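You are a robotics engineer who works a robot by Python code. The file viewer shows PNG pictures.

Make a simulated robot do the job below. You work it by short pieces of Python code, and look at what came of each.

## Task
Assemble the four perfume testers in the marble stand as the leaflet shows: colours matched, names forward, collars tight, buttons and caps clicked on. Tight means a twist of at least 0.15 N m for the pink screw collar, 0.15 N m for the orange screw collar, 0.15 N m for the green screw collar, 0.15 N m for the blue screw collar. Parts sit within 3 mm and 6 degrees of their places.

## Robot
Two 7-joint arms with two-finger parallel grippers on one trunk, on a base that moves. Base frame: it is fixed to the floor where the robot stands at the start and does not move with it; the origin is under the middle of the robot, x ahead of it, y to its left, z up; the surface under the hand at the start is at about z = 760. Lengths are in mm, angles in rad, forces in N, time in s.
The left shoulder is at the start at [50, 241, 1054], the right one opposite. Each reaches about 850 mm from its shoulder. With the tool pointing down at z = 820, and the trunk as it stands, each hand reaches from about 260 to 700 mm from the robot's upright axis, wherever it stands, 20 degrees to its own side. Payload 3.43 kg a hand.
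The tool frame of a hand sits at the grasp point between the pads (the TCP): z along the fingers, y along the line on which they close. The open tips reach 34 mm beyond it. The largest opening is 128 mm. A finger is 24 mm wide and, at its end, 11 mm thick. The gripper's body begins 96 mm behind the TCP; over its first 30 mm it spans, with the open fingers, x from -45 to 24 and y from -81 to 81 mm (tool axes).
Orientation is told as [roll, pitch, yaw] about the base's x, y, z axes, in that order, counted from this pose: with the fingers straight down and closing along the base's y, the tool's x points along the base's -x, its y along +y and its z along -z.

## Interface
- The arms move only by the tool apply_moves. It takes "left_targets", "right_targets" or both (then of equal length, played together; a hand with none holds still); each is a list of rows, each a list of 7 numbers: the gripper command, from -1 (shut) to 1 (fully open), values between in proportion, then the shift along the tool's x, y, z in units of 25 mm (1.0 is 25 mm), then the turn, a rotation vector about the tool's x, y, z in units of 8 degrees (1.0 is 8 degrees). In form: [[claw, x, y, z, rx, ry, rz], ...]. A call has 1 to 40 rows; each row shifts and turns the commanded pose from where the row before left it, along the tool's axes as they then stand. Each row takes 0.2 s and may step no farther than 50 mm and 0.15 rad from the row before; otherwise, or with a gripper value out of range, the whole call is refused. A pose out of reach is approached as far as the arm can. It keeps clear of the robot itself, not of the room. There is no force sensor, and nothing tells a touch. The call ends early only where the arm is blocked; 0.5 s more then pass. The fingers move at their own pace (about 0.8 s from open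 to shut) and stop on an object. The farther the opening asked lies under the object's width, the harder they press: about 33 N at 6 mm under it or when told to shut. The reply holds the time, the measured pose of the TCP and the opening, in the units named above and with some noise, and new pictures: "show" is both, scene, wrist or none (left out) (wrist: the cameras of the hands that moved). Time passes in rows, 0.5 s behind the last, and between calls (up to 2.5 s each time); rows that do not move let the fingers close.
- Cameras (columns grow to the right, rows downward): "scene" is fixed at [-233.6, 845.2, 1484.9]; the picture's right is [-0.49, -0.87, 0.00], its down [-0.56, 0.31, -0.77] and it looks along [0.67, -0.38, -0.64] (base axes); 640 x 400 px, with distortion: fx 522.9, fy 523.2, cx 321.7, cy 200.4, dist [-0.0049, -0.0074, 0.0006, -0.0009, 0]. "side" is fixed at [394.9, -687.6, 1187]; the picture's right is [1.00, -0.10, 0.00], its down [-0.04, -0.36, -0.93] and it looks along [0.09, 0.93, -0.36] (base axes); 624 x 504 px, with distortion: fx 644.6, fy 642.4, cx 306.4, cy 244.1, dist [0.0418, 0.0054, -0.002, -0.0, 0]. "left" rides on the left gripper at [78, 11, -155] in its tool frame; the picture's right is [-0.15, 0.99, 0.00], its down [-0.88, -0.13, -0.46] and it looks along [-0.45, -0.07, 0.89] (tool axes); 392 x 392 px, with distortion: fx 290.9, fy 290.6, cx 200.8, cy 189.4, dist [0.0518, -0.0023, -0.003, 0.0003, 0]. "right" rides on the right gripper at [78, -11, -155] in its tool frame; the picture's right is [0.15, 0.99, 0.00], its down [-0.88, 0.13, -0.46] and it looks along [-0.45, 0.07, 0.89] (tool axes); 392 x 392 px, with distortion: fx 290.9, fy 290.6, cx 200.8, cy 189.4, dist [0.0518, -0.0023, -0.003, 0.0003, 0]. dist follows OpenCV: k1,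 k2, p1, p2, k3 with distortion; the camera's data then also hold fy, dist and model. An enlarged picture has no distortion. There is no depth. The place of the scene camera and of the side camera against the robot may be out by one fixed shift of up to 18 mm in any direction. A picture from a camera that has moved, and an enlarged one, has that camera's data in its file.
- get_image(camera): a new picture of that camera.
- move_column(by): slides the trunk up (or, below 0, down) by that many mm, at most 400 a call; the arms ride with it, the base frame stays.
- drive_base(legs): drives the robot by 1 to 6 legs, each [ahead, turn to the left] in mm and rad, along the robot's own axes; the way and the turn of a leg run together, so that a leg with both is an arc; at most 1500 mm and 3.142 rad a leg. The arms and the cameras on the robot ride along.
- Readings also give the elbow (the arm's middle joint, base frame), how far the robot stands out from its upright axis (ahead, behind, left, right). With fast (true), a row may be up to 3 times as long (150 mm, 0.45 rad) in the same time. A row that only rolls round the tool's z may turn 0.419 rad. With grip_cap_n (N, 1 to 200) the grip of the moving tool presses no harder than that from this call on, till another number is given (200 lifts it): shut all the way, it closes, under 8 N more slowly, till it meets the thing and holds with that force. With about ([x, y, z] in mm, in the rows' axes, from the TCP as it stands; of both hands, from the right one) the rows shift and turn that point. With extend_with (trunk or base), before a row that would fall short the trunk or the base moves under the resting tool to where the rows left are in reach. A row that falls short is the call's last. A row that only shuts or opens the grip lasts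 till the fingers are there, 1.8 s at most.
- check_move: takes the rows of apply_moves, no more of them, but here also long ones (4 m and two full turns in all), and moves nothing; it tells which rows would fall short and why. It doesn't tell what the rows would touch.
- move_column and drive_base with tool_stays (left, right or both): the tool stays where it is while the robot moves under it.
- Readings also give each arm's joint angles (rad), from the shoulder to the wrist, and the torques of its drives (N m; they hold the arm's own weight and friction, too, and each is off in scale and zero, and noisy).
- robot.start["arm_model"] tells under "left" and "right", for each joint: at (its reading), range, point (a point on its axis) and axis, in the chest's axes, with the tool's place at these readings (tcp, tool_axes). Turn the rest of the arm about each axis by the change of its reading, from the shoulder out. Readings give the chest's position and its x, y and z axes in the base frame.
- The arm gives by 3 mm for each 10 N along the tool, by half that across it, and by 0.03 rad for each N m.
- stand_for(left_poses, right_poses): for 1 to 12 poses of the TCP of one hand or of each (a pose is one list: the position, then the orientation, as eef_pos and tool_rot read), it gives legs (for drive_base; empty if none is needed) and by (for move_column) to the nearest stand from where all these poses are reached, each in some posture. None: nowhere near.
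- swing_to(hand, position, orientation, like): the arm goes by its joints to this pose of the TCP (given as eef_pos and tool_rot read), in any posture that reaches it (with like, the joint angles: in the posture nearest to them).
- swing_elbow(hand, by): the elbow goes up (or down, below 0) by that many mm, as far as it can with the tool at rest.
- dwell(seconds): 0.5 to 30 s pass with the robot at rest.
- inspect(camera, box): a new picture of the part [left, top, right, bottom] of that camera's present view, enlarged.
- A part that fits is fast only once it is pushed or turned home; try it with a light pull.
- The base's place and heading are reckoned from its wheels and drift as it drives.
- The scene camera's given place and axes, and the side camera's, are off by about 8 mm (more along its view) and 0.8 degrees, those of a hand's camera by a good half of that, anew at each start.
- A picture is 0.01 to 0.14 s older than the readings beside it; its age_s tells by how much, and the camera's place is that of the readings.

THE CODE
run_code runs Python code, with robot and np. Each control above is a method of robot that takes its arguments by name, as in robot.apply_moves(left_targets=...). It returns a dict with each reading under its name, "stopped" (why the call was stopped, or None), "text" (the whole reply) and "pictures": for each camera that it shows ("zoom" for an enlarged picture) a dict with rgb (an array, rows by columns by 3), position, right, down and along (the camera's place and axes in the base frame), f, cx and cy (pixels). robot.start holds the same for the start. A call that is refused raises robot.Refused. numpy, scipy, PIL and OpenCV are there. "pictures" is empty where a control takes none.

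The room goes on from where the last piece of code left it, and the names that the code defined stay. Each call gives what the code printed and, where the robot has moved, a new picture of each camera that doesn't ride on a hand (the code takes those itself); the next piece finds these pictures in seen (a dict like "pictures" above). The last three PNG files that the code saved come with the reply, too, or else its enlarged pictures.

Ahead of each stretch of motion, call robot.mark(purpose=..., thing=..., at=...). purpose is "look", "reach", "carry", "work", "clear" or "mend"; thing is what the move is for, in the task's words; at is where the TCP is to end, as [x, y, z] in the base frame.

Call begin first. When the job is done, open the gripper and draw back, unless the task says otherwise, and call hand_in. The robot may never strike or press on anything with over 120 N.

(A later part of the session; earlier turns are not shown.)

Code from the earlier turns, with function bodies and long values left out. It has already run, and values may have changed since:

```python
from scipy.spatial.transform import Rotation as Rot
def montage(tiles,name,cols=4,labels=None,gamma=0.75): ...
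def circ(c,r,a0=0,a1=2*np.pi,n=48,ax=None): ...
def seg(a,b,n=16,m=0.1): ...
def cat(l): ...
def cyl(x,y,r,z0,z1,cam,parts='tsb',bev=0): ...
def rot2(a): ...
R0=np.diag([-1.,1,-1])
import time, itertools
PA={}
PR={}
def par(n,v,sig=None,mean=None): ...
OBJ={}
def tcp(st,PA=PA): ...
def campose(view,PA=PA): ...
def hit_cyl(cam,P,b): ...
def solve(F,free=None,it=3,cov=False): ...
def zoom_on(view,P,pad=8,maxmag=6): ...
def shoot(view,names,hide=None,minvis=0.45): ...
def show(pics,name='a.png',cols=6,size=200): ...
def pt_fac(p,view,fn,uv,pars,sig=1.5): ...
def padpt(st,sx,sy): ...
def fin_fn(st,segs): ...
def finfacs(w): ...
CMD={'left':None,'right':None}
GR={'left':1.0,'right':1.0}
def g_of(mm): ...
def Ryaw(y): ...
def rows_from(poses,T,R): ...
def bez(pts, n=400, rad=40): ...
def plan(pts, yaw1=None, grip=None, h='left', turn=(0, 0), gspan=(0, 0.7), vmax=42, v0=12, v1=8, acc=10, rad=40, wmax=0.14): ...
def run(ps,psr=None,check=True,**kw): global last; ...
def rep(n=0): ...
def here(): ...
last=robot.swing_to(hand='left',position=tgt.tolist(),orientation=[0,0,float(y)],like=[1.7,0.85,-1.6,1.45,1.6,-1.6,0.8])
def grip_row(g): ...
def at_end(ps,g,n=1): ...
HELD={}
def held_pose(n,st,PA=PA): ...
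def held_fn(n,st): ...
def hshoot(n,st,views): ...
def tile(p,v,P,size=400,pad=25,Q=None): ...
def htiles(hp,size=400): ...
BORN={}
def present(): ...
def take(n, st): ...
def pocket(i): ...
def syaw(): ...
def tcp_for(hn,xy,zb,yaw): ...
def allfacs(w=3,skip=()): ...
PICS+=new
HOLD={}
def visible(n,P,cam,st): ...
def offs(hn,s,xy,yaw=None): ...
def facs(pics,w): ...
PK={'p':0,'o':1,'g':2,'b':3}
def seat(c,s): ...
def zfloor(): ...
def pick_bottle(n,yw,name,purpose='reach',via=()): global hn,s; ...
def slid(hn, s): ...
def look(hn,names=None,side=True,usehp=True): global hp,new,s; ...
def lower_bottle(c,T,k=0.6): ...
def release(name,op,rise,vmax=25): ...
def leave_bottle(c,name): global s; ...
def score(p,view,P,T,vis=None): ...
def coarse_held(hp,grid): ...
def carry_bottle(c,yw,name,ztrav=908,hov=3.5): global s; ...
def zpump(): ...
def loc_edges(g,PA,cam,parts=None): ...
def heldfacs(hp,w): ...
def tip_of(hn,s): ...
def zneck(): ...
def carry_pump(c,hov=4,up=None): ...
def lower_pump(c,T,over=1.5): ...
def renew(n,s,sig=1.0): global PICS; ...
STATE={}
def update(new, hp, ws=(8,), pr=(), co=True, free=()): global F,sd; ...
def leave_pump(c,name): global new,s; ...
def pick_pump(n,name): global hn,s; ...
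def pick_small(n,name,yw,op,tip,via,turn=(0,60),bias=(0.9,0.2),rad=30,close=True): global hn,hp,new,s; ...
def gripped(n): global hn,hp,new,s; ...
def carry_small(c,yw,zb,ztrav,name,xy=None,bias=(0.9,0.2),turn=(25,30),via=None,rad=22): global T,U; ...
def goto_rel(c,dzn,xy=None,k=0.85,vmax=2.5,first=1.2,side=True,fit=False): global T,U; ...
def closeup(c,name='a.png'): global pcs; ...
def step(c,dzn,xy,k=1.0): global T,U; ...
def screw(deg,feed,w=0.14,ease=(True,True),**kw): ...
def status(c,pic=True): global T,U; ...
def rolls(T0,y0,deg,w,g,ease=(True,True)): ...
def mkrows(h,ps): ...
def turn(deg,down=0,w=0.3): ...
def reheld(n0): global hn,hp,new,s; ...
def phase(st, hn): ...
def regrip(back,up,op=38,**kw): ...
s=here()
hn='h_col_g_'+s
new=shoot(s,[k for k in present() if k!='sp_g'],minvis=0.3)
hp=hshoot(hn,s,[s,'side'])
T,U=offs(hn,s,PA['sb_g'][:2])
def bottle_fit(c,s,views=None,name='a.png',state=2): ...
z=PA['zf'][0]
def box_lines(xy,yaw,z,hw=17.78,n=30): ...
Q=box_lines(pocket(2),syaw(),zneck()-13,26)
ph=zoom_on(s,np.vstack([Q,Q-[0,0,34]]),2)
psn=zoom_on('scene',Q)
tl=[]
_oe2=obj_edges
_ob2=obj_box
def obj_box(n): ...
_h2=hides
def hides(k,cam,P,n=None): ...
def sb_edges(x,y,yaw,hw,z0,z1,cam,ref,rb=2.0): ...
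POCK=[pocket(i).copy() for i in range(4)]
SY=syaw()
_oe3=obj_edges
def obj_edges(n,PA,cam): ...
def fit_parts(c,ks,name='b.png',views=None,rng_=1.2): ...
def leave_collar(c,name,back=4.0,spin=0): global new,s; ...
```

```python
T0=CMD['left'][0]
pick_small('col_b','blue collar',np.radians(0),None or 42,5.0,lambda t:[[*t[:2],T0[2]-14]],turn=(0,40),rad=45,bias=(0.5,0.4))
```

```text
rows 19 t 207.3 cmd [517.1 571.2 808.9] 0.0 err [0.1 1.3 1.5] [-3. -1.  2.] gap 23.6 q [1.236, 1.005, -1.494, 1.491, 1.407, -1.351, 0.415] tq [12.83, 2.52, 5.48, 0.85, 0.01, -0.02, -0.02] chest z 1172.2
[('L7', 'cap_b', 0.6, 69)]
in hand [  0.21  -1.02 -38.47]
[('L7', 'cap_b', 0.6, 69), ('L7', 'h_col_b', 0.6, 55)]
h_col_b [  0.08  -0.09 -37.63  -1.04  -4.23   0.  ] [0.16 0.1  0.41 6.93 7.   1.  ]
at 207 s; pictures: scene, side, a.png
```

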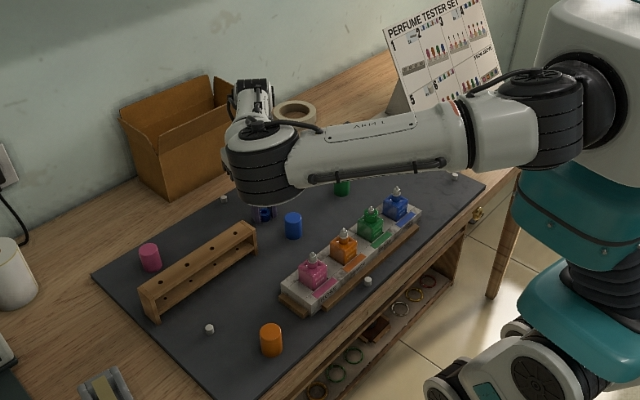

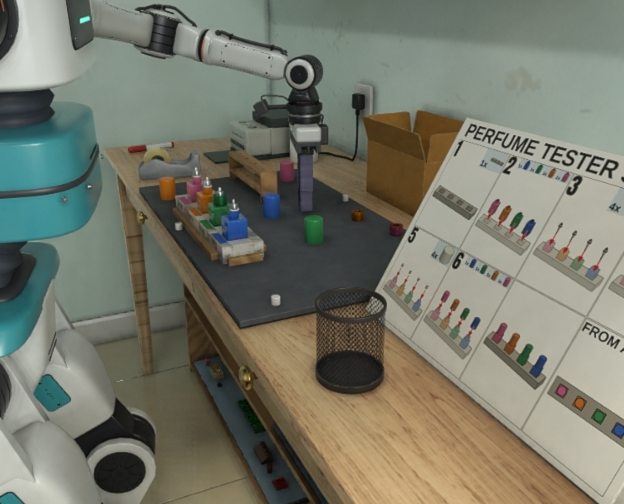

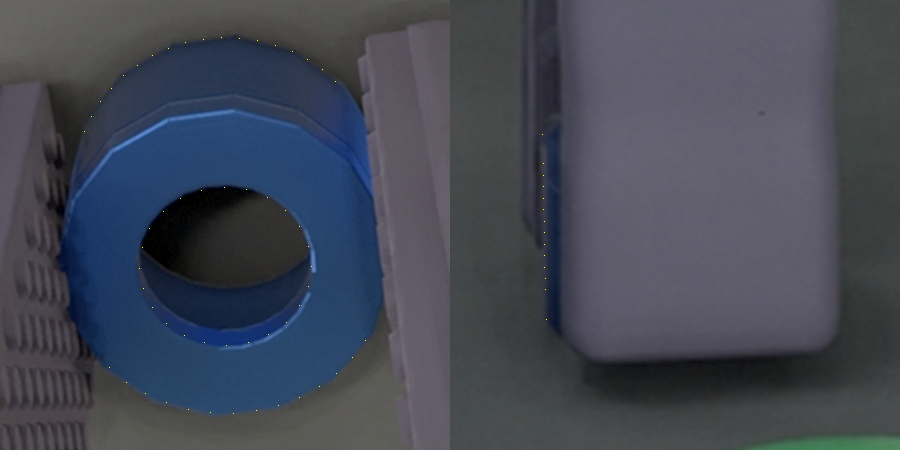

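```python
def mix(c,a): return PA['sb_'+c][:2]*(1-a)+PA['sp_'+c][:2]*a
carry_small('b',np.radians(87),zneck()+3.6,886,'blue collar',xy=mix('b',0.6),bias=(0.6,0.2),turn=(50,35))
print('vs neck',rot2(-syaw())@(T[:2]-mix('b',0)),'vs pump',rot2(-syaw())@(T[:2]-mix('b',1))); closeup('b')
```

```text
rows 20 t 211.6 cmd [372.6 357.1 888.7] 87.0 err [2.1 1.6 1.3] [ 0.  0. -1.] gap 23.6 q [1.342, 0.85, -1.499, 2.274, 1.391, -1.592, 2.854] tq [10.43, 1.11, 4.81, 1.41, -0.03, 0.08, 0.0] chest z 1171.8
[('L7', 'but2', 0.5, 61), ('L7', 'cap_g', 0.6, 72), ('L7', 'stand', 0.4, 32), ('L7', 'stand', 0.7, 38), ('L7', 'h_col_b', 0.7, 55), ('si', 'h_col_b', 0.6, 56)]
bottom [374.85 357.29 852.08] offset (v,u) [ 1.44 -0.58] tilt mrad [-4.1 -4.3] yaw err deg None tcp-cmd [2.07 0.26 0.73]
[ -0.06  -0.16 -37.35  -3.41  -5.34  -0.  ] above neck 4.0043231358630464
vs neck [ 1.93 -0.95] vs pump [ 1.12 -0.33]
at 212 s; pictures: scene, side, a.png
```

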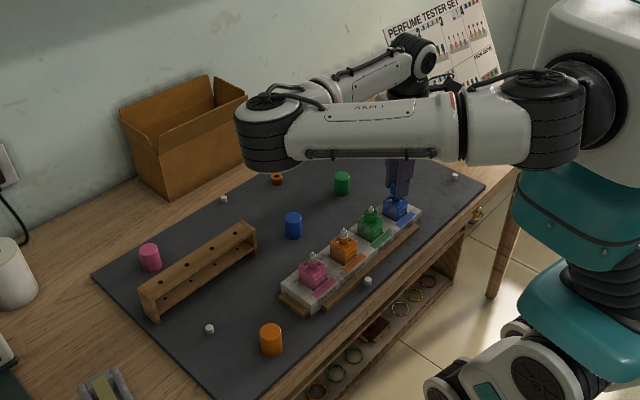

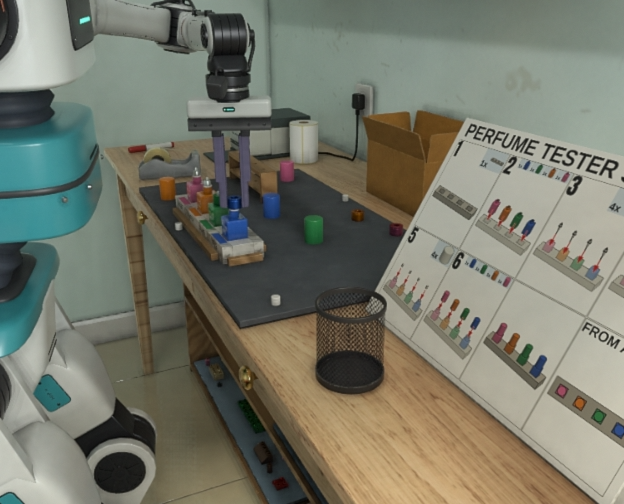

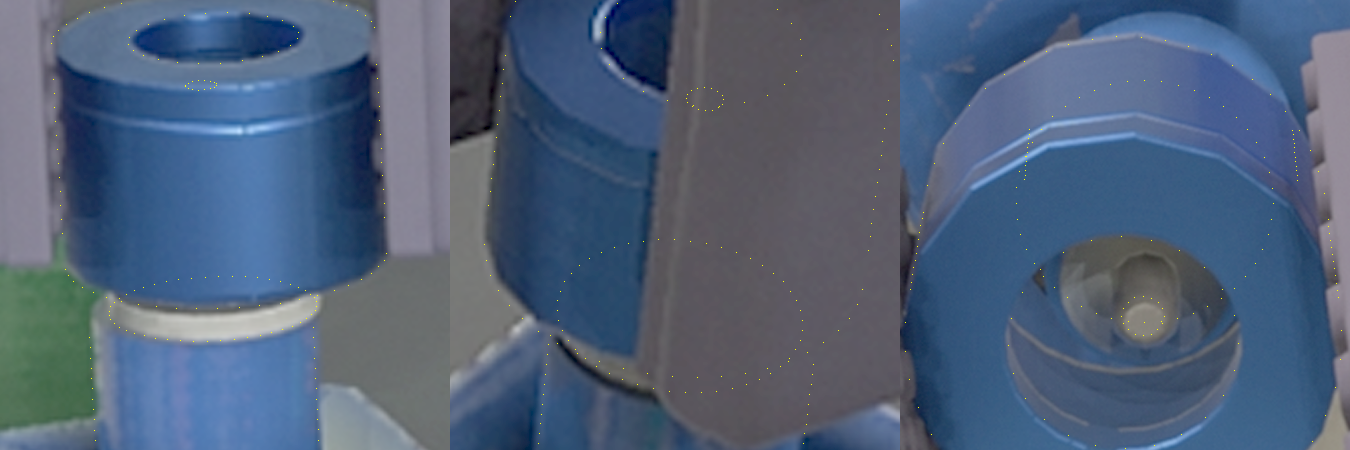

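```python
step('b',2.4,mix('b',0.6),0.85); closeup('b')
```

```text
rows 1 t 212.2 cmd [371.3 357.2 887.1] 87.0 err [3.  2.1 0.8] [ 0.  0. -1.] gap 23.6 q [1.337, 0.853, -1.501, 2.279, 1.384, -1.59, 2.854] tq [9.95, 0.99, 4.69, 1.41, 0.0, 0.05, -0.03] chest z 1171.8
[('L7', 'but2', 0.6, 59), ('L7', 'cap_g', 0.6, 72), ('L7', 'stand', 0.6, 34), ('L7', 'stand', 0.8, 40)]
bottom [373.67 358.03 850.52] offset (v,u) [1.03 0.12] tilt mrad [-4.3 -4.5] yaw err deg None tcp-cmd [2.2  0.9  0.78]
above neck 2.44 vs pump [0.22 0.74]
at 212 s; pictures: scene, side, a.png
```

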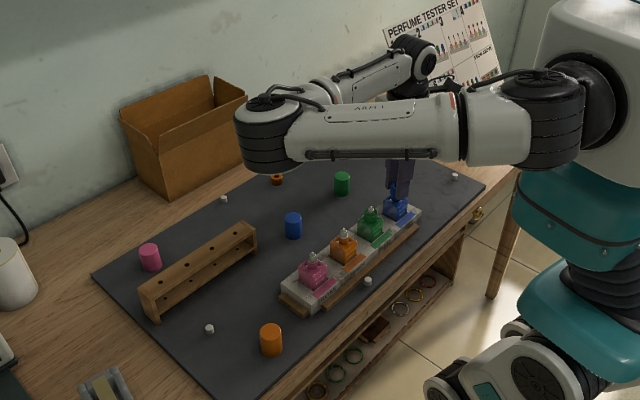

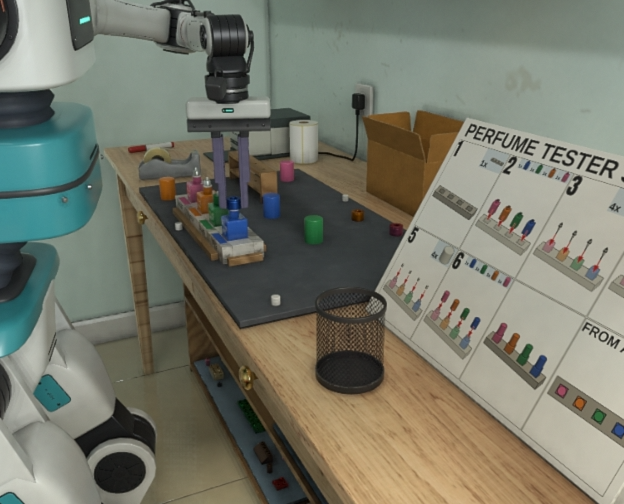

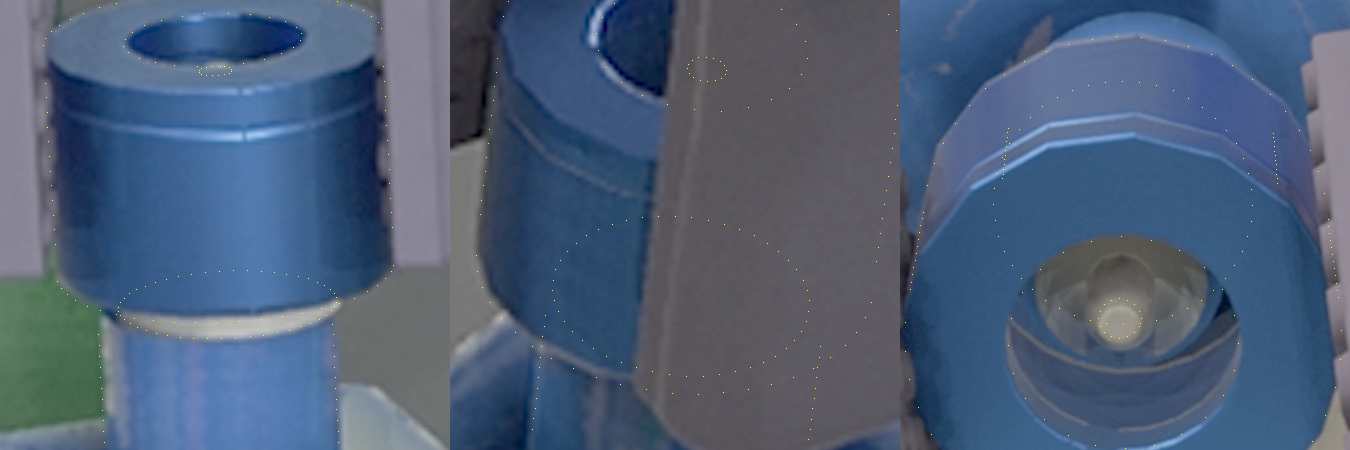

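```python
step('b',0.7,mix('b',0.5),0.8); closeup('b')
```

```text
rows 1 t 212.7 cmd [370.9 356.7 885.4] 87.0 err [2.4 0.6 1.3] [ 0. -1.  1.] gap 23.6 q [1.335, 0.852, -1.503, 2.279, 1.381, -1.588, 2.857] tq [10.19, 0.37, 4.5, 1.38, -0.04, 0.02, 0.0] chest z 1171.8
[('L7', 'but2', 0.5, 55), ('L7', 'cap_g', 0.5, 72), ('L7', 'stand', 0.6, 33), ('L7', 'stand', 0.9, 40)]
bottom [373.19 357.19 849.39] offset (v,u) [ 0.31 -0.54] tilt mrad [-4.1 -5.8] yaw err deg None tcp-cmd [2.1  0.49 1.38]
above neck 1.31 vs pump [-0.5   0.08]
at 213 s; pictures: scene, side, a.png
```

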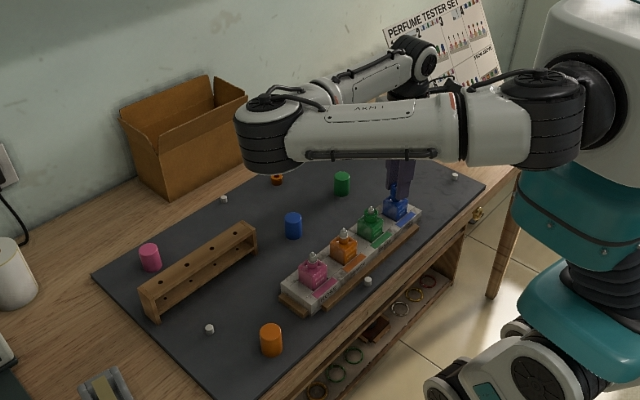

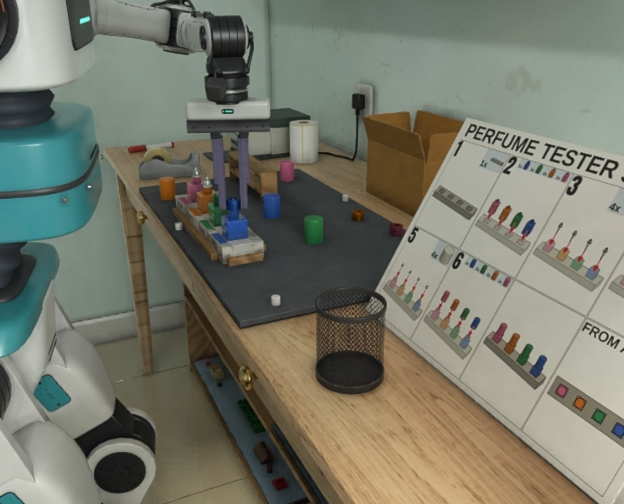

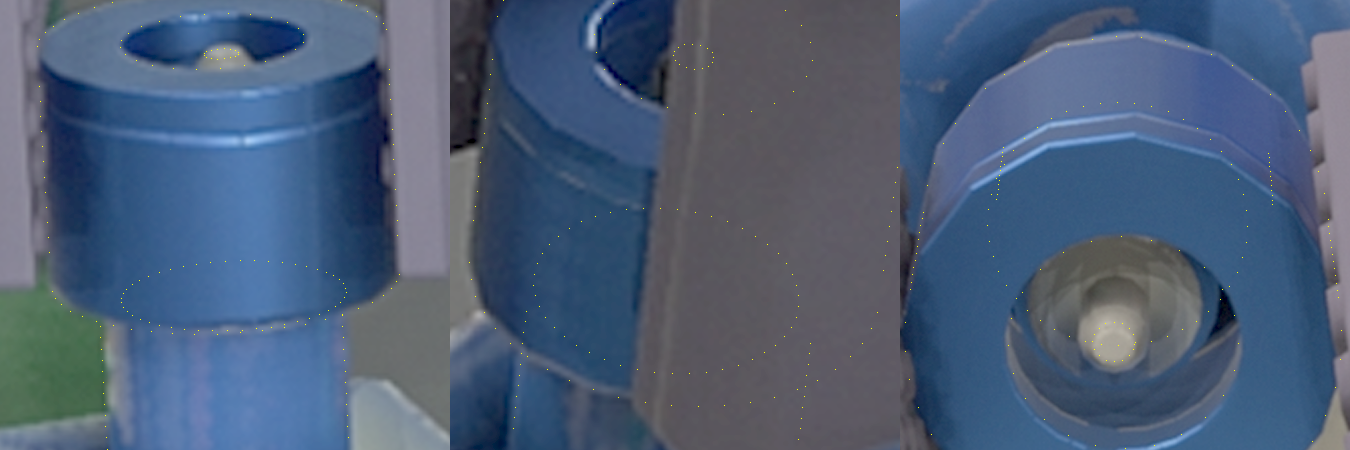

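```python
def sink(c,d,zs):
    global T,U
    T0=CMD['left'][0]; d=rot2(syaw())@np.array(d); y=CMD['left'][1]
    run([(T0+[*d,-z],y,-1) for z in zs])
    look(hn,usehp=False); T,U=offs(hn,s,PA['sb_'+c][:2]); print('above neck',round(T[2]-zneck(),2)); return T[2]-zneck()
z=sink('b',[0.0,0.2],(0.6,2.0,3.5,5.0))
if z<-2.6: z=sink('b',[0,0],np.linspace(0,z+9.6,5)[1:])
closeup('b')
```

```text
rows 4 t 214.0 cmd [370.9 356.9 880.4] 87.0 err [ 0.7 -1.1  1. ] [ 2. -1. -1.] gap 23.6 q [1.323, 0.852, -1.511, 2.278, 1.365, -1.581, 2.855] tq [10.52, 1.27, 4.84, 1.43, 0.02, -0.01, 0.02] chest z 1171.8
[('L7', 'but2', 0.6, 43), ('L7', 'cap_g', 0.5, 72), ('L7', 'stand', 0.7, 32), ('L7', 'stand', 0.9, 39), ('L7', 'sp_b', 0.8, 40)]
bottom [372.59 357.17 843.36] offset (v,u) [-0.26 -0.38] tilt mrad [-4.7 -7.2] yaw err deg None tcp-cmd [1.54 0.22 0.36]
above neck -4.72
rows 4 t 214.9 cmd [370.9 356.9 875.5] 87.0 err [1.7 0.4 0.9] [ 0. -1. -1.] gap 23.6 q [1.314, 0.852, -1.517, 2.276, 1.353, -1.574, 2.854] tq [9.44, 1.08, 4.32, 1.24, -0.11, 0.18, -0.02] chest z 1171.9
[('L7', 'but2', 0.6, 38), ('L7', 'cap_g', 0.5, 72), ('L7', 'stand', 0.7, 32), ('L7', 'stand', 0.8, 39), ('L7', 'sp_b', 0.9, 51)]
bottom [372.62 357.47 840.  ] offset (v,u) [-0.14 -0.09] tilt mrad [-2.9 -6.2] yaw err deg None tcp-cmd [1.64 0.57 1.88]
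above neck -8.07
at 215 s; pictures: scene, side, a.png
```

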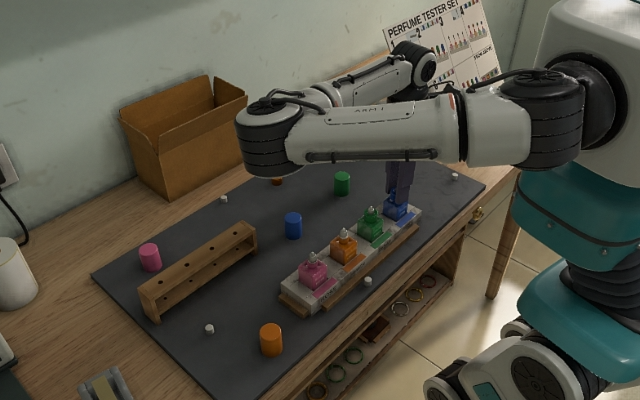

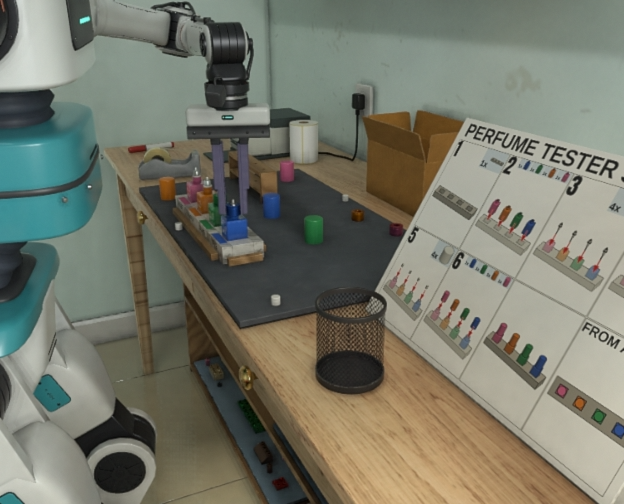

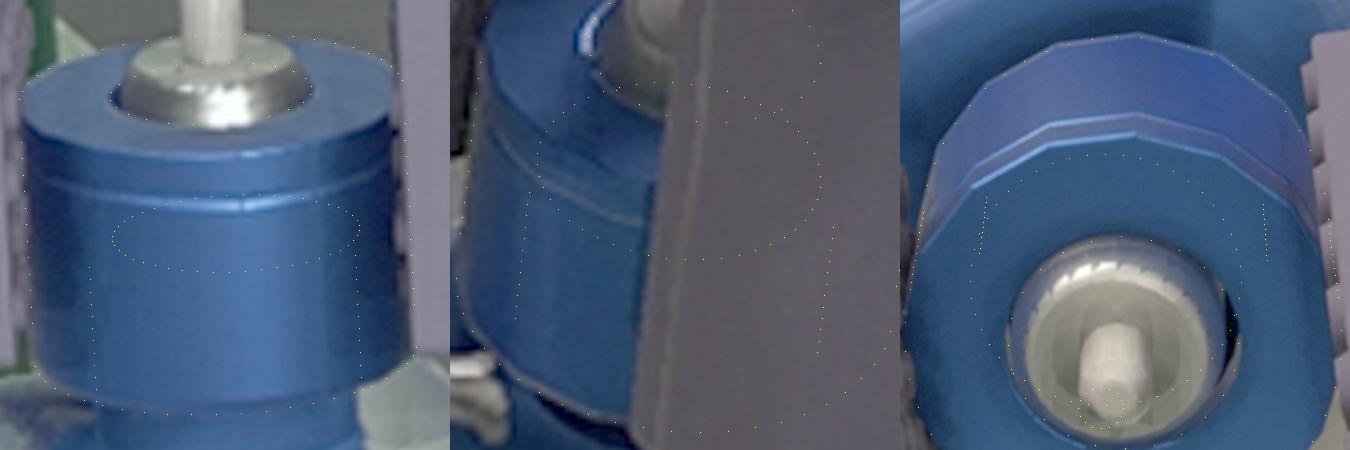

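```python
robot.mark(purpose='work',thing='blue collar',at=[*PA['sb_b'][:2],873])
def regrip(back,up,op=38,**kw):
    T0,y0=CMD['left']; h=np.r_[PA[hn][:2],0]; ax=T0+Rot.from_euler('z',y0).as_matrix()@h+[0,0,up]; g=g_of(op)
    ps=[(T0,y0,g),(ax,y0,g)]+rolls(ax,y0,back,0.41,g); y1=ps[-1][1]
    run(ps+[(ax,y1,-1)]*2,**kw)
def reheld(c):
    global hn,s,new,hp,T,U
    Tc=T.copy(); s=here(); hn='h_col_%s_%s'%(c,s); HELD[hn]='col'; HOLD[s]=hn; par(hn,[0,0,-37.5,0,0,0],[1,0.15,0.6,8,8,1])
    new=shoot(s,[k for k in present() if k not in('sp_'+c,'sb_'+c)],minvis=0.3); update(new,[]); Tt,R=tcp(s); x=(R@R0).T@(Tc-Tt); par(hn,[x[0],0,x[2],0,0,0],[1,0.15,0.6,8,8,1])
    hp=hshoot(hn,s,[s,'side']); update(new,hp,pr=[hn]); T,U=offs(hn,s,PA['sb_'+c][:2]); print('above neck',round(T[2]-zneck(),2))
def look(hn,names=None,side=True,usehp=True):
    global s,new,hp
    s=here(); HOLD[s]=hn
    new=shoot(s,names or [k for k in present() if k not in SKIP],minvis=0.3); hp=hshoot(hn,s,[s,'side'] if side else [s]); update(new,hp if usehp else [])
SKIP={'sp_b','sb_b'}
def lag(): return tcp(s)[0][2]-CMD['left'][0][2]-0.8
turn(325,1.0); status('b',False)
assert T[2]-zneck()<-8.7
regrip(325,max(0,lag())); reheld('b')
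turn(325,1.6); status('b')
```

```text
rows 21 t 219.4 cmd [370.9 356.9 874.5] -238.0 err [1.7 0.3 2.1] [-3. -3. -2.] gap 23.6 q [1.581, 0.834, -1.805, 2.279, 1.422, -1.396, -2.782] tq [9.8, -0.06, 4.14, 0.76, 0.02, 0.3, -0.06] chest z 1171.4
[('L7', 'cap_b', 0.4, 33), ('L7', 'cap_g', 0.7, 54), ('L7', 'stand', 0.6, 43)]
bottom [372.28 357.46 838.81] offset (v,u) [-0.47 -0.01] tilt mrad [-3.9 -8.6] yaw err deg None tcp-cmd [1.12 0.41 1.69]
above neck -9.27 tq7 -0.06
rows 19 t 224.3 cmd [371.  357.  875.4] 87.0 err [2.1 0.1 1.1] [ 2. -3. -2.] gap 22.6 q [1.326, 0.848, -1.534, 2.271, 1.356, -1.567, 2.852] tq [10.58, 0.24, 4.88, 1.16, 0.0, 0.09, -0.02] chest z 1171.5
[('L7', 'but2', 0.5, 36), ('L7', 'cap_g', 0.6, 72), ('L7', 'stand', 0.7, 31), ('L7', 'stand', 0.9, 38)]
[('L7', 'but2', 0.5, 36), ('L7', 'cap_g', 0.6, 72), ('L7', 'stand', 0.7, 31), ('L7', 'stand', 0.9, 38), ('L7', 'h_col_b_L77', 0.6, 34), ('si', 'h_col_b_L77', 0.8, 34)]
h_col_b_L77 [  0.01  -0.07 -37.11  -1.94   7.95   0.  ] [0.08 0.07 0.18 5.06 5.93 1.  ]
bottom [372.76 357.18 838.81] offset (v,u) [-0.1  -0.41] tilt mrad [1.9 5.6] yaw err deg None tcp-cmd [1.79 0.12 0.56]
above neck -9.27
rows 21 t 228.9 cmd [371.  357.  873.8] -238.0 err [1.3 0.9 1.5] [ 0. -6. -5.] gap 22.2 q [1.581, 0.831, -1.808, 2.272, 1.428, -1.396, -2.791] tq [10.75, -0.41, 4.84, 0.7, 0.06, 0.09, -0.04] chest z 1170.5
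[('L7', 'cap_b', 0.4, 32), ('L7', 'cap_g', 0.7, 54), ('L7', 'stand', 0.7, 36)]
bottom [372.48 357.62 837.76] offset (v,u) [-0.23  0.09] tilt mrad [-4.4  2.5] yaw err deg None tcp-cmd [1.45 0.49 1.1 ]
above neck -10.32 tq7 -0.04
at 229 s; pictures: scene, side, a.png
```

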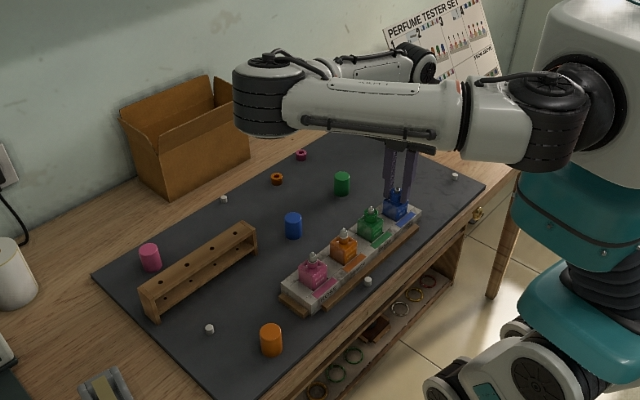

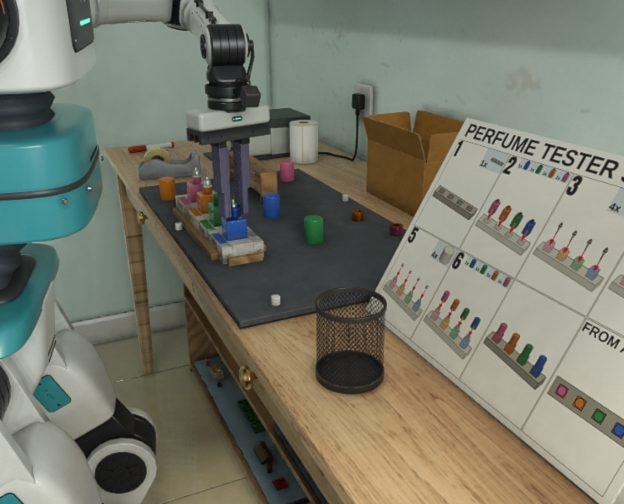

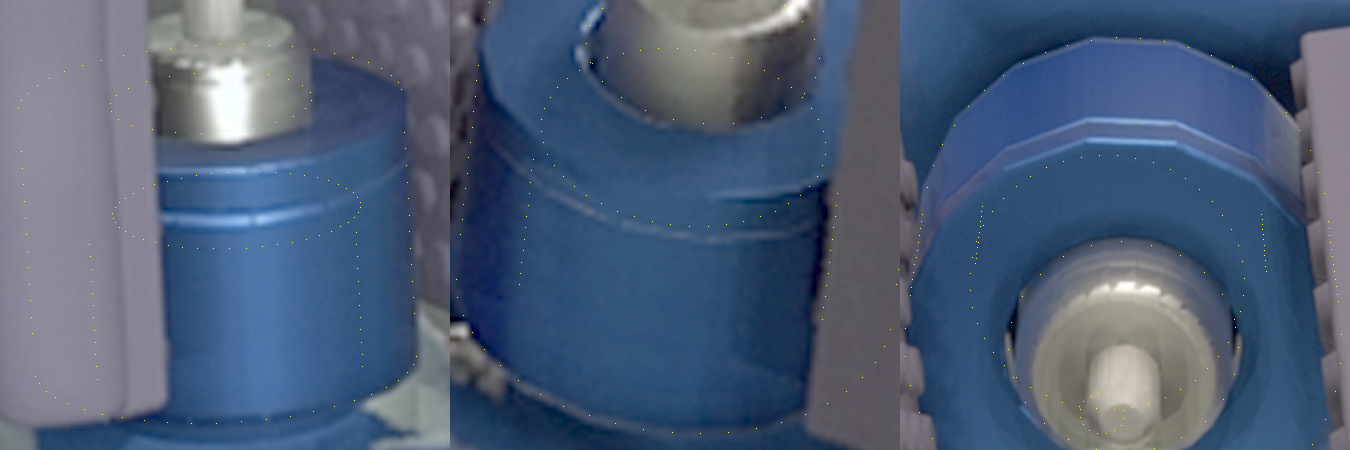

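```python
regrip(325,max(0,lag())+0.3); reheld('b')
turn(325,1.6); status('b',False)
if last['left_joint torques'][6]>-0.2:
    regrip(300,max(0,lag())+0.3); reheld('b')
    turn(105,1.0); status('b',False); tot=1080
    while last['left_joint torques'][6]>-0.24 and tot<1200:
        turn(25,0,0.15); tot+=25; print(tot)
    status('b',False)
closeup('b')
```

```text
rows 19 t 233.8 cmd [371.1 357.  874.4] 87.0 err [1.  0.6 2.2] [ 2. -3.  3.] gap 23.6 q [1.333, 0.852, -1.534, 2.274, 1.36, -1.566, 2.857] tq [10.5, 0.12, 4.76, 1.19, 0.0, 0.05, -0.01] chest z 1170.2
[('L7', 'but2', 0.5, 35), ('L7', 'cap_g', 0.6, 72), ('L7', 'stand', 0.8, 32), ('L7', 'stand', 0.9, 38)]
[('L7', 'but2', 0.5, 35), ('L7', 'cap_g', 0.6, 72), ('L7', 'stand', 0.7, 32), ('L7', 'stand', 0.9, 38), ('L7', 'h_col_b_L79', 0.6, 36), ('si', 'h_col_b_L79', 0.9, 35)]
h_col_b_L79 [ -0.07  -0.08 -38.36  -1.04   6.87   0.  ] [0.08 0.07 0.19 5.21 6.01 1.  ]
bottom [372.84 357.54 837.55] offset (v,u) [ 0.09 -0.1 ] tilt mrad [0.1 4. ] yaw err deg None tcp-cmd [1.71 0.49 1.55]
above neck -10.53
rows 21 t 238.4 cmd [371.1 357.  872.8] -238.0 err [ 1.3 -0.   1.7] [-5.  1. -5.] gap 22.7 q [1.592, 0.833, -1.819, 2.281, 1.424, -1.388, -2.78] tq [9.95, -0.6, 3.89, 0.83, 0.24, -0.03, -0.06] chest z 1169.1
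[('L8', 'cap_b', 0.4, 32), ('L8', 'cap_g', 0.7, 54), ('L8', 'stand', 0.7, 41)]
bottom [372.08 357.15 836.22] offset (v,u) [-0.75 -0.24] tilt mrad [-9.6  4. ] yaw err deg None tcp-cmd [0.7  0.11 1.82]
above neck -11.86 tq7 -0.06
rows 18 t 243.3 cmd [371.2 357.  874.1] 62.0 err [ 0.7 -0.3  2.5] [ 4.  1. -5.] gap 24.1 q [1.353, 0.852, -1.56, 2.274, 1.363, -1.546, 2.419] tq [10.63, 0.51, 4.63, 1.18, 0.03, 0.0, -0.03] chest z 1172.0
[('L8', 'but2', 0.6, 72), ('L8', 'cap_g', 0.6, 25), ('L8', 'stand', 0.7, 34), ('L8', 'stand', 0.6, 37), ('L8', 'stand', 0.6, 56), ('L8', 'sp_g', 0.9, 33), ('L8', 'sc_g', 0.8, 31)]
[('L8', 'but2', 0.6, 72), ('L8', 'cap_g', 0.6, 24), ('L8', 'stand', 0.7, 33), ('L8', 'stand', 0.6, 37), ('L8', 'stand', 0.6, 56), ('L8', 'sp_g', 0.9, 33), ('L8', 'sc_g', 0.8, 31), ('L8', 'h_col_b_L81', 0.8, 33), ('si', 'h_col_b_L81', 0.7, 40)]
h_col_b_L81 [  0.17  -0.13 -39.07  -2.92  11.86   0.  ] [0.07 0.07 0.15 5.5  5.06 1.  ]
bottom [372.04 357.39 836.05] offset (v,u) [-0.72  0.01] tilt mrad [ 5.9 12.6] yaw err deg None tcp-cmd [0.77 0.35 1.03]
above neck -12.03
rows 9 t 245.5 cmd [371.2 357.  873.1] -43.0 err [0.3 0.7 2.6] [ 1.  5. -4.] gap 24.1 q [1.457, 0.845, -1.665, 2.272, 1.398, -1.489, 0.602] tq [10.54, -0.6, 4.45, 0.48, -0.28, 0.45, -0.05] chest z 1167.7
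[('L8', 'cap_g', 0.5, 71), ('L8', 'stand', 0.4, 69), ('L8', 'stand', 0.5, 46), ('L8', 'sb_g', 1.0, 60), ('L8', 'sp_g', 0.6, 72), ('L8', 'sc_g', 0.9, 58)]
bottom [372.62 357.34 835.63] offset (v,u) [-0.18 -0.22] tilt mrad [ 12.6 -11.5] yaw err deg None tcp-cmd [1.48 0.34 1.61]
above neck -12.45 tq7 -0.05
rows 4 t 246.5 cmd [371.2 357.  873.1] -68.0 err [0.2 0.9 2.5] [1. 3. 3.] gap 24.1 q [1.463, 0.846, -1.689, 2.274, 1.384, -1.47, 0.176] tq [10.06, -1.02, 4.08, 1.59, -0.08, 0.48, -0.26] chest z 1171.3
1105
[('L8', 'cap_g', 0.5, 54), ('L8', 'stand', 0.5, 52), ('L8', 'stand', 0.5, 35), ('L8', 'sb_g', 2.0, 41), ('L8', 'sp_g', 0.9, 70), ('L8', 'sc_g', 0.9, 49)]
bottom [372.58 357.53 835.62] offset (v,u) [-0.16 -0.03] tilt mrad [  6.  -13.2] yaw err deg None tcp-cmd [1.4  0.61 1.61]
above neck -12.46 tq7 -0.26
at 247 s; pictures: scene, side, a.png
```

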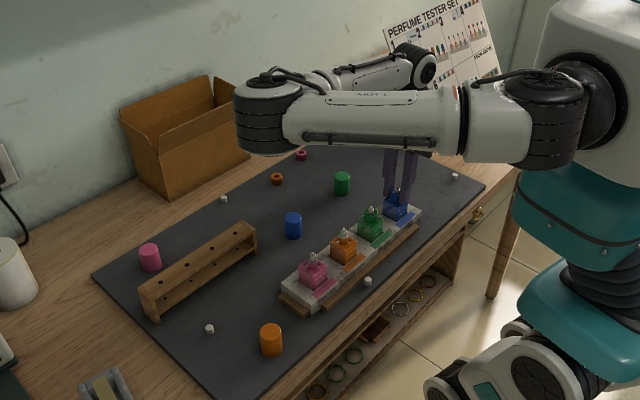

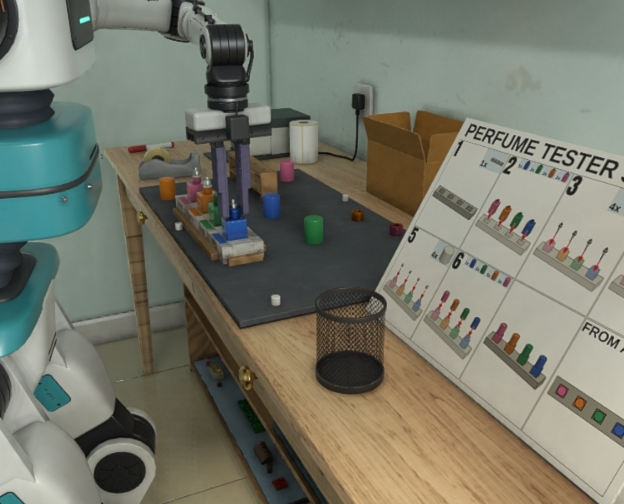

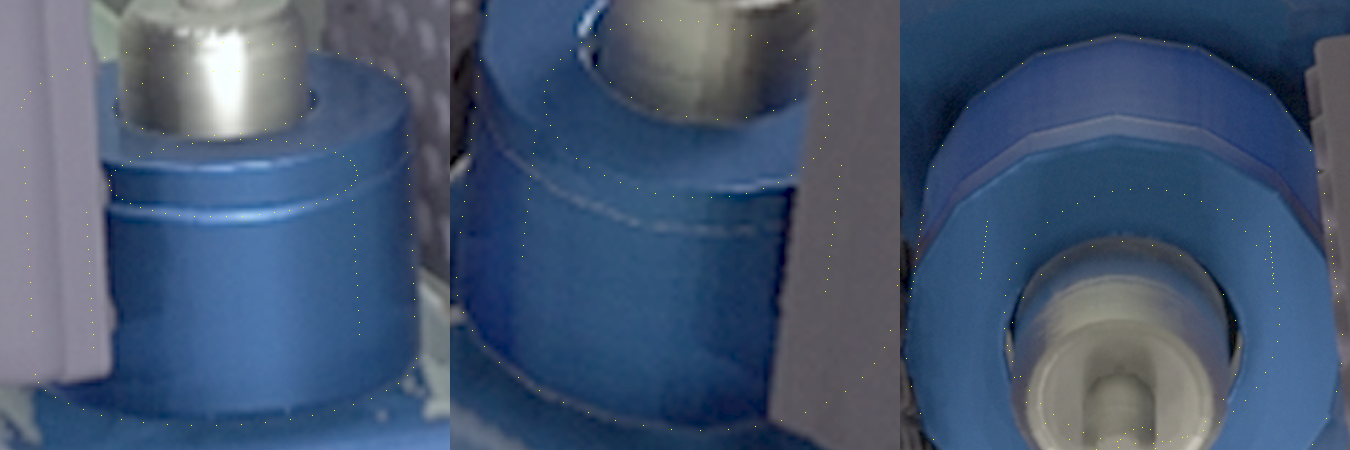

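```python
turn(8,0,0.08); status('b')
```

```text
rows 3 t 247.4 cmd [371.2 357.  873.1] -76.0 err [0.5 0.5 2.3] [-2.  3. -1.] gap 24.4 q [1.464, 0.846, -1.691, 2.271, 1.391, -1.466, 0.028] tq [11.1, -0.27, 4.51, 1.05, -0.17, -0.09, -0.26] chest z 1171.2
[('L8', 'cap_g', 0.5, 49), ('L8', 'stand', 0.6, 50), ('L8', 'stand', 0.6, 37), ('L8', 'sb_g', 1.1, 46), ('L8', 'sp_g', 0.6, 70), ('L8', 'sc_g', 1.0, 66)]
bottom [372.67 356.97 835.69] offset (v,u) [-0.24 -0.59] tilt mrad [  8.3 -12.8] yaw err deg None tcp-cmd [1.67 0.1  1.68]
above neck -12.39 tq7 -0.26
at 247 s; pictures: scene, side, a.png
```

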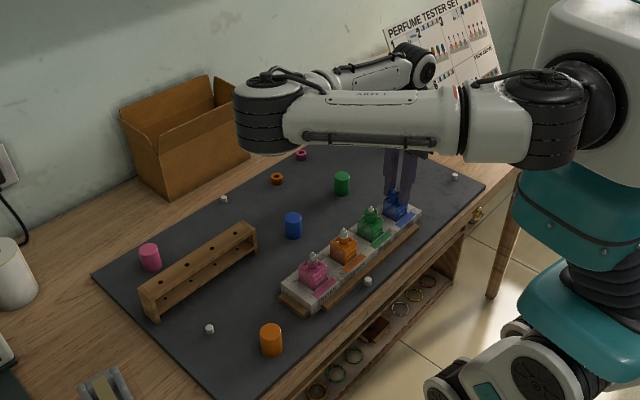

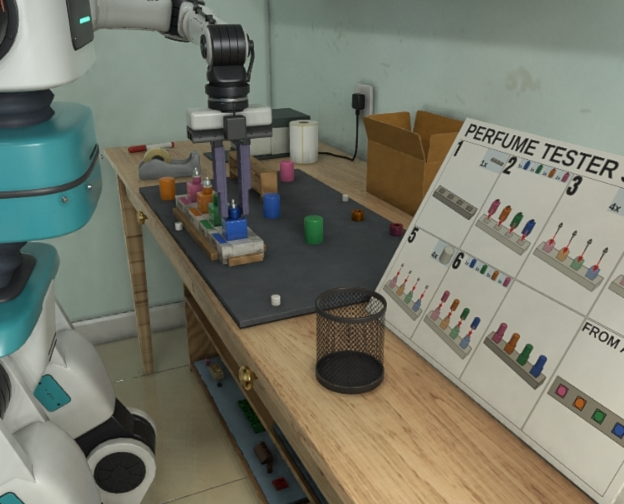

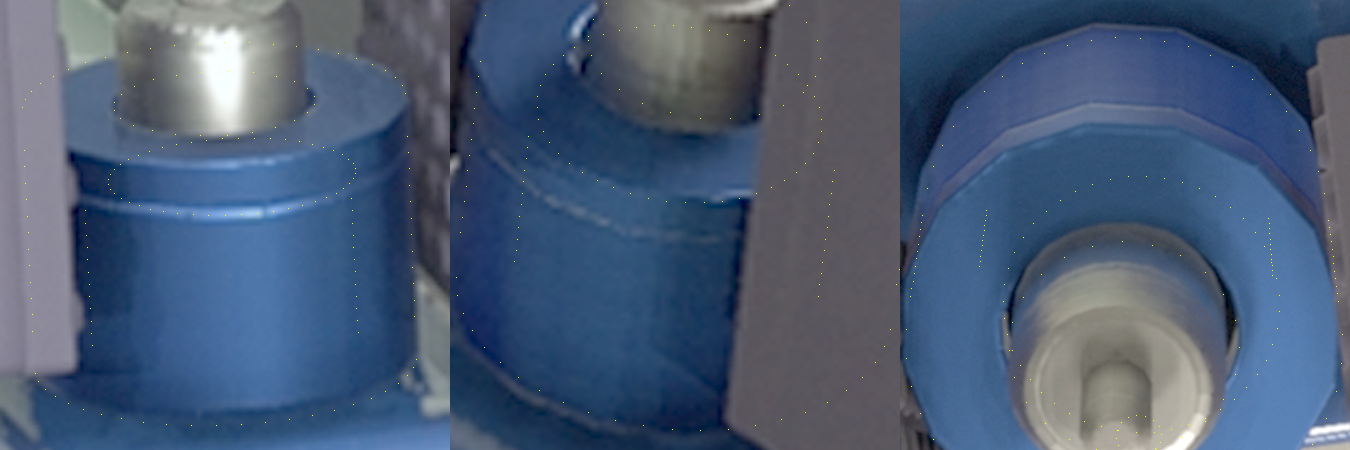

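```python
turn(16,0,0.08); status('b')
```

```text
rows 5 t 248.6 cmd [371.2 357.  873.1] -92.0 err [0.2 0.3 2.2] [-1.  1. -2.] gap 23.3 q [1.471, 0.845, -1.698, 2.271, 1.391, -1.461, -0.253] tq [11.32, -0.11, 4.79, 1.1, -0.05, 0.0, -0.05] chest z 1171.3
[('L8', 'cap_g', 0.5, 49), ('L8', 'stand', 0.6, 59), ('L8', 'stand', 0.6, 41), ('L8', 'sb_g', 1.8, 44), ('L8', 'sp_g', 0.7, 82), ('L8', 'sc_g', 1.0, 64)]
bottom [372.47 356.81 835.62] offset (v,u) [-0.48 -0.68] tilt mrad [  5.1 -13.4] yaw err deg None tcp-cmd [ 1.53 -0.08  1.61]
above neck -12.46 tq7 -0.05
at 249 s; pictures: scene, side, a.png
```

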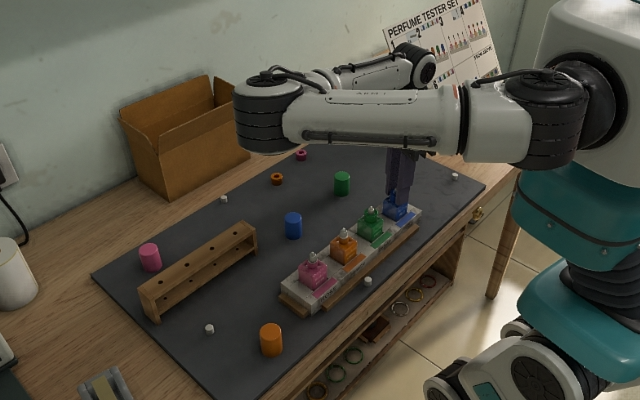

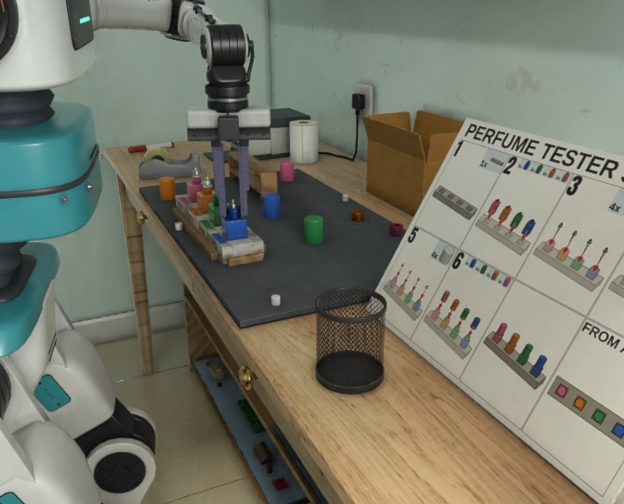

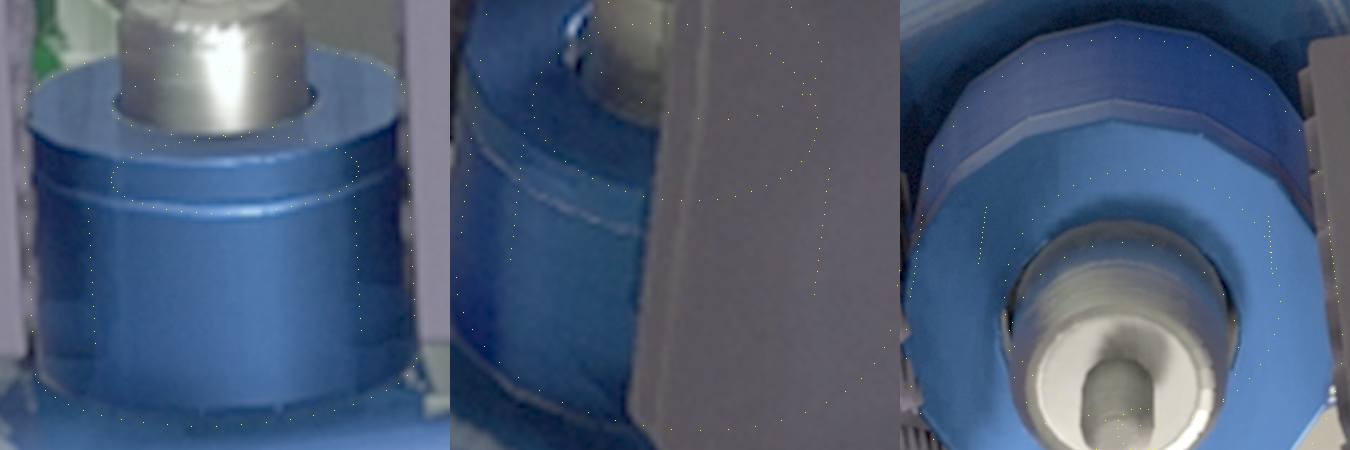

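```python
turn(8,0,0.08); status('b')
```

```text
rows 3 t 249.5 cmd [371.2 357.  873.1] -100.0 err [0.2 0.3 2.2] [-1.  3.  8.] gap 22.7 q [1.473, 0.845, -1.702, 2.271, 1.391, -1.459, -0.38] tq [10.52, -0.31, 4.25, 0.96, -0.2, 0.07, -0.34] chest z 1171.3
[('L8', 'but2', 0.8, 35), ('L8', 'cap_g', 0.6, 52), ('L8', 'stand', 0.4, 51), ('L8', 'stand', 0.5, 41), ('L8', 'sb_g', 1.0, 16), ('L8', 'sp_g', 0.8, 86), ('L8', 'sc_g', 0.7, 51)]
bottom [372.44 356.8  835.69] offset (v,u) [-0.52 -0.68] tilt mrad [  3.1 -13.4] yaw err deg None tcp-cmd [ 1.49 -0.1   1.67]
above neck -12.39 tq7 -0.34
at 249 s; pictures: scene, side, a.png
```

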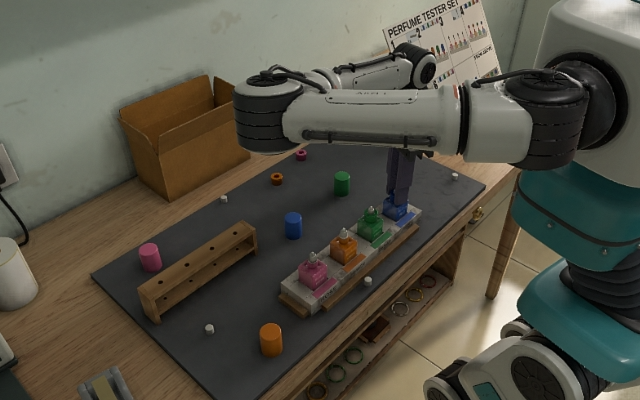

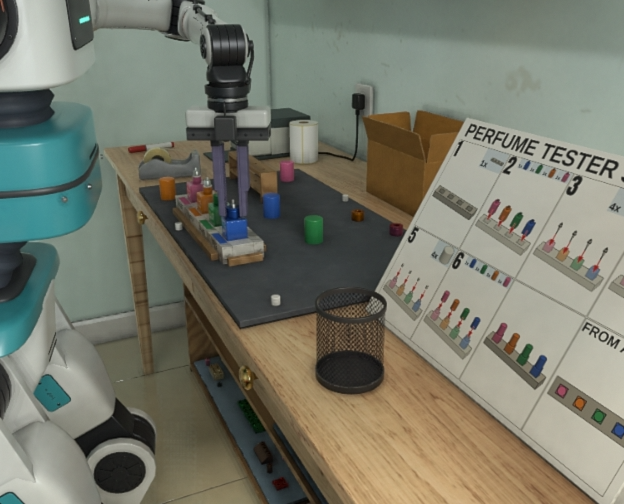

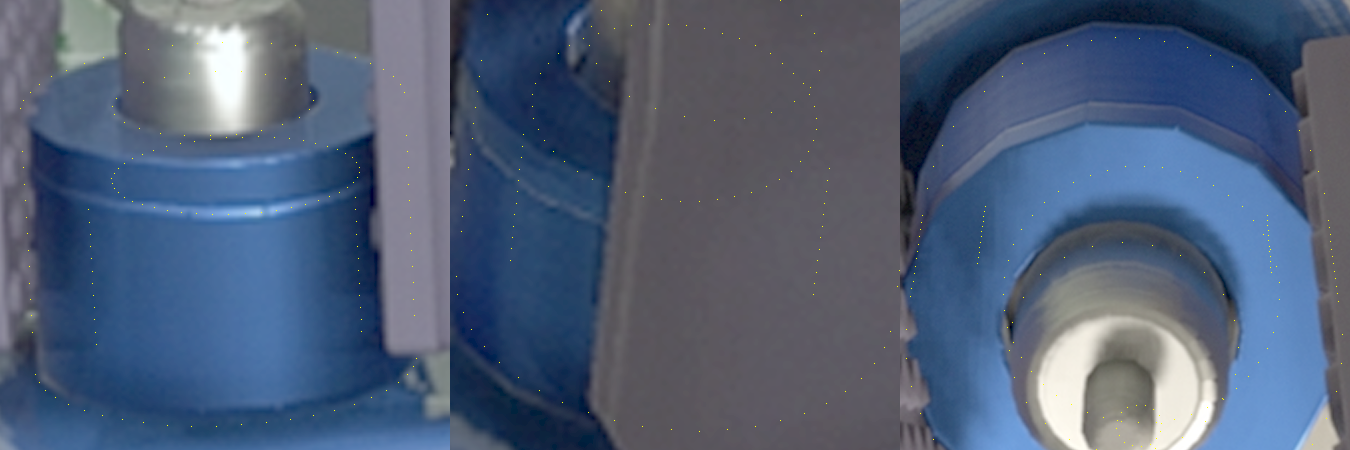

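```python
SKIP=set()
leave_collar('b','blue collar',3.7,20)
T0=CMD['left'][0]
pick_small('col_o','orange collar',np.radians(18),42,5.0,lambda t:[[*t[:2],T0[2]-14]],turn=(0,40),rad=45,bias=(0.5,0.4))
```

```text
rows 2 t 250.2 cmd [371.2 357.  873.1] -96.3 err [0.3 0.2 2.2] [-2.  0. -3.] gap 22.5 q [1.468, 0.846, -1.696, 2.272, 1.389, -1.461, -0.326] tq [10.07, 0.26, 4.94, 0.95, 0.01, -0.11, 0.03] chest z 1171.3
rows 5 t 252.0 cmd [371.2 357.  917.1] -76.3 err [1.5 0.9 2.1] [ 4. -4.  1.] gap 41.6 q [1.553, 0.862, -1.623, 2.3, 1.515, -1.525, 0.026] tq [11.19, 0.01, 5.01, 0.22, 0.07, -0.13, -0.06] chest z 1171.8
[('L8', 'cap_g', 0.5, 72), ('L8', 'stand', 0.6, 59), ('L8', 'stand', 0.5, 49), ('L8', 'sb_g', 1.3, 55), ('L8', 'sp_g', 0.6, 77), ('L8', 'sc_g', 0.9, 65)]
sc_b in pocket [0.16 0.09] z -12.59 [(0.9, 62), (0.7, 62)]
sp_b in pocket [-0.02 -0.41] z 0.1 [(0.7, 77), (0.5, 94)]
sb_b in pocket [0.37 0.39] yaw 0.06 [(0.6, 58), (0.4, 41)]
rows 21 t 257.1 cmd [611.8 497.8 808.9] 18.0 err [ 2.4 -0.7  0.7] [ 3.  0. -5.] gap 23.9 q [1.384, 0.606, -1.656, 1.066, 1.525, -1.328, 0.7] tq [16.86, 0.76, 4.82, 0.11, 0.02, -0.05, -0.02] chest z 1169.9
[('L8', 'but4', 0.7, 72), ('L8', 'col_p', 0.7, 95)]
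in hand [ -1.6    1.75 -38.68]
[('L8', 'but4', 0.7, 72), ('L8', 'col_p', 0.7, 95), ('L8', 'h_col_o', 0.5, 57)]
h_col_o [ -1.56  -0.06 -37.78   1.42  -7.55   0.  ] [0.15 0.09 0.4  6.46 6.65 1.  ]
at 257 s; pictures: scene, side, b.png, a.png
```

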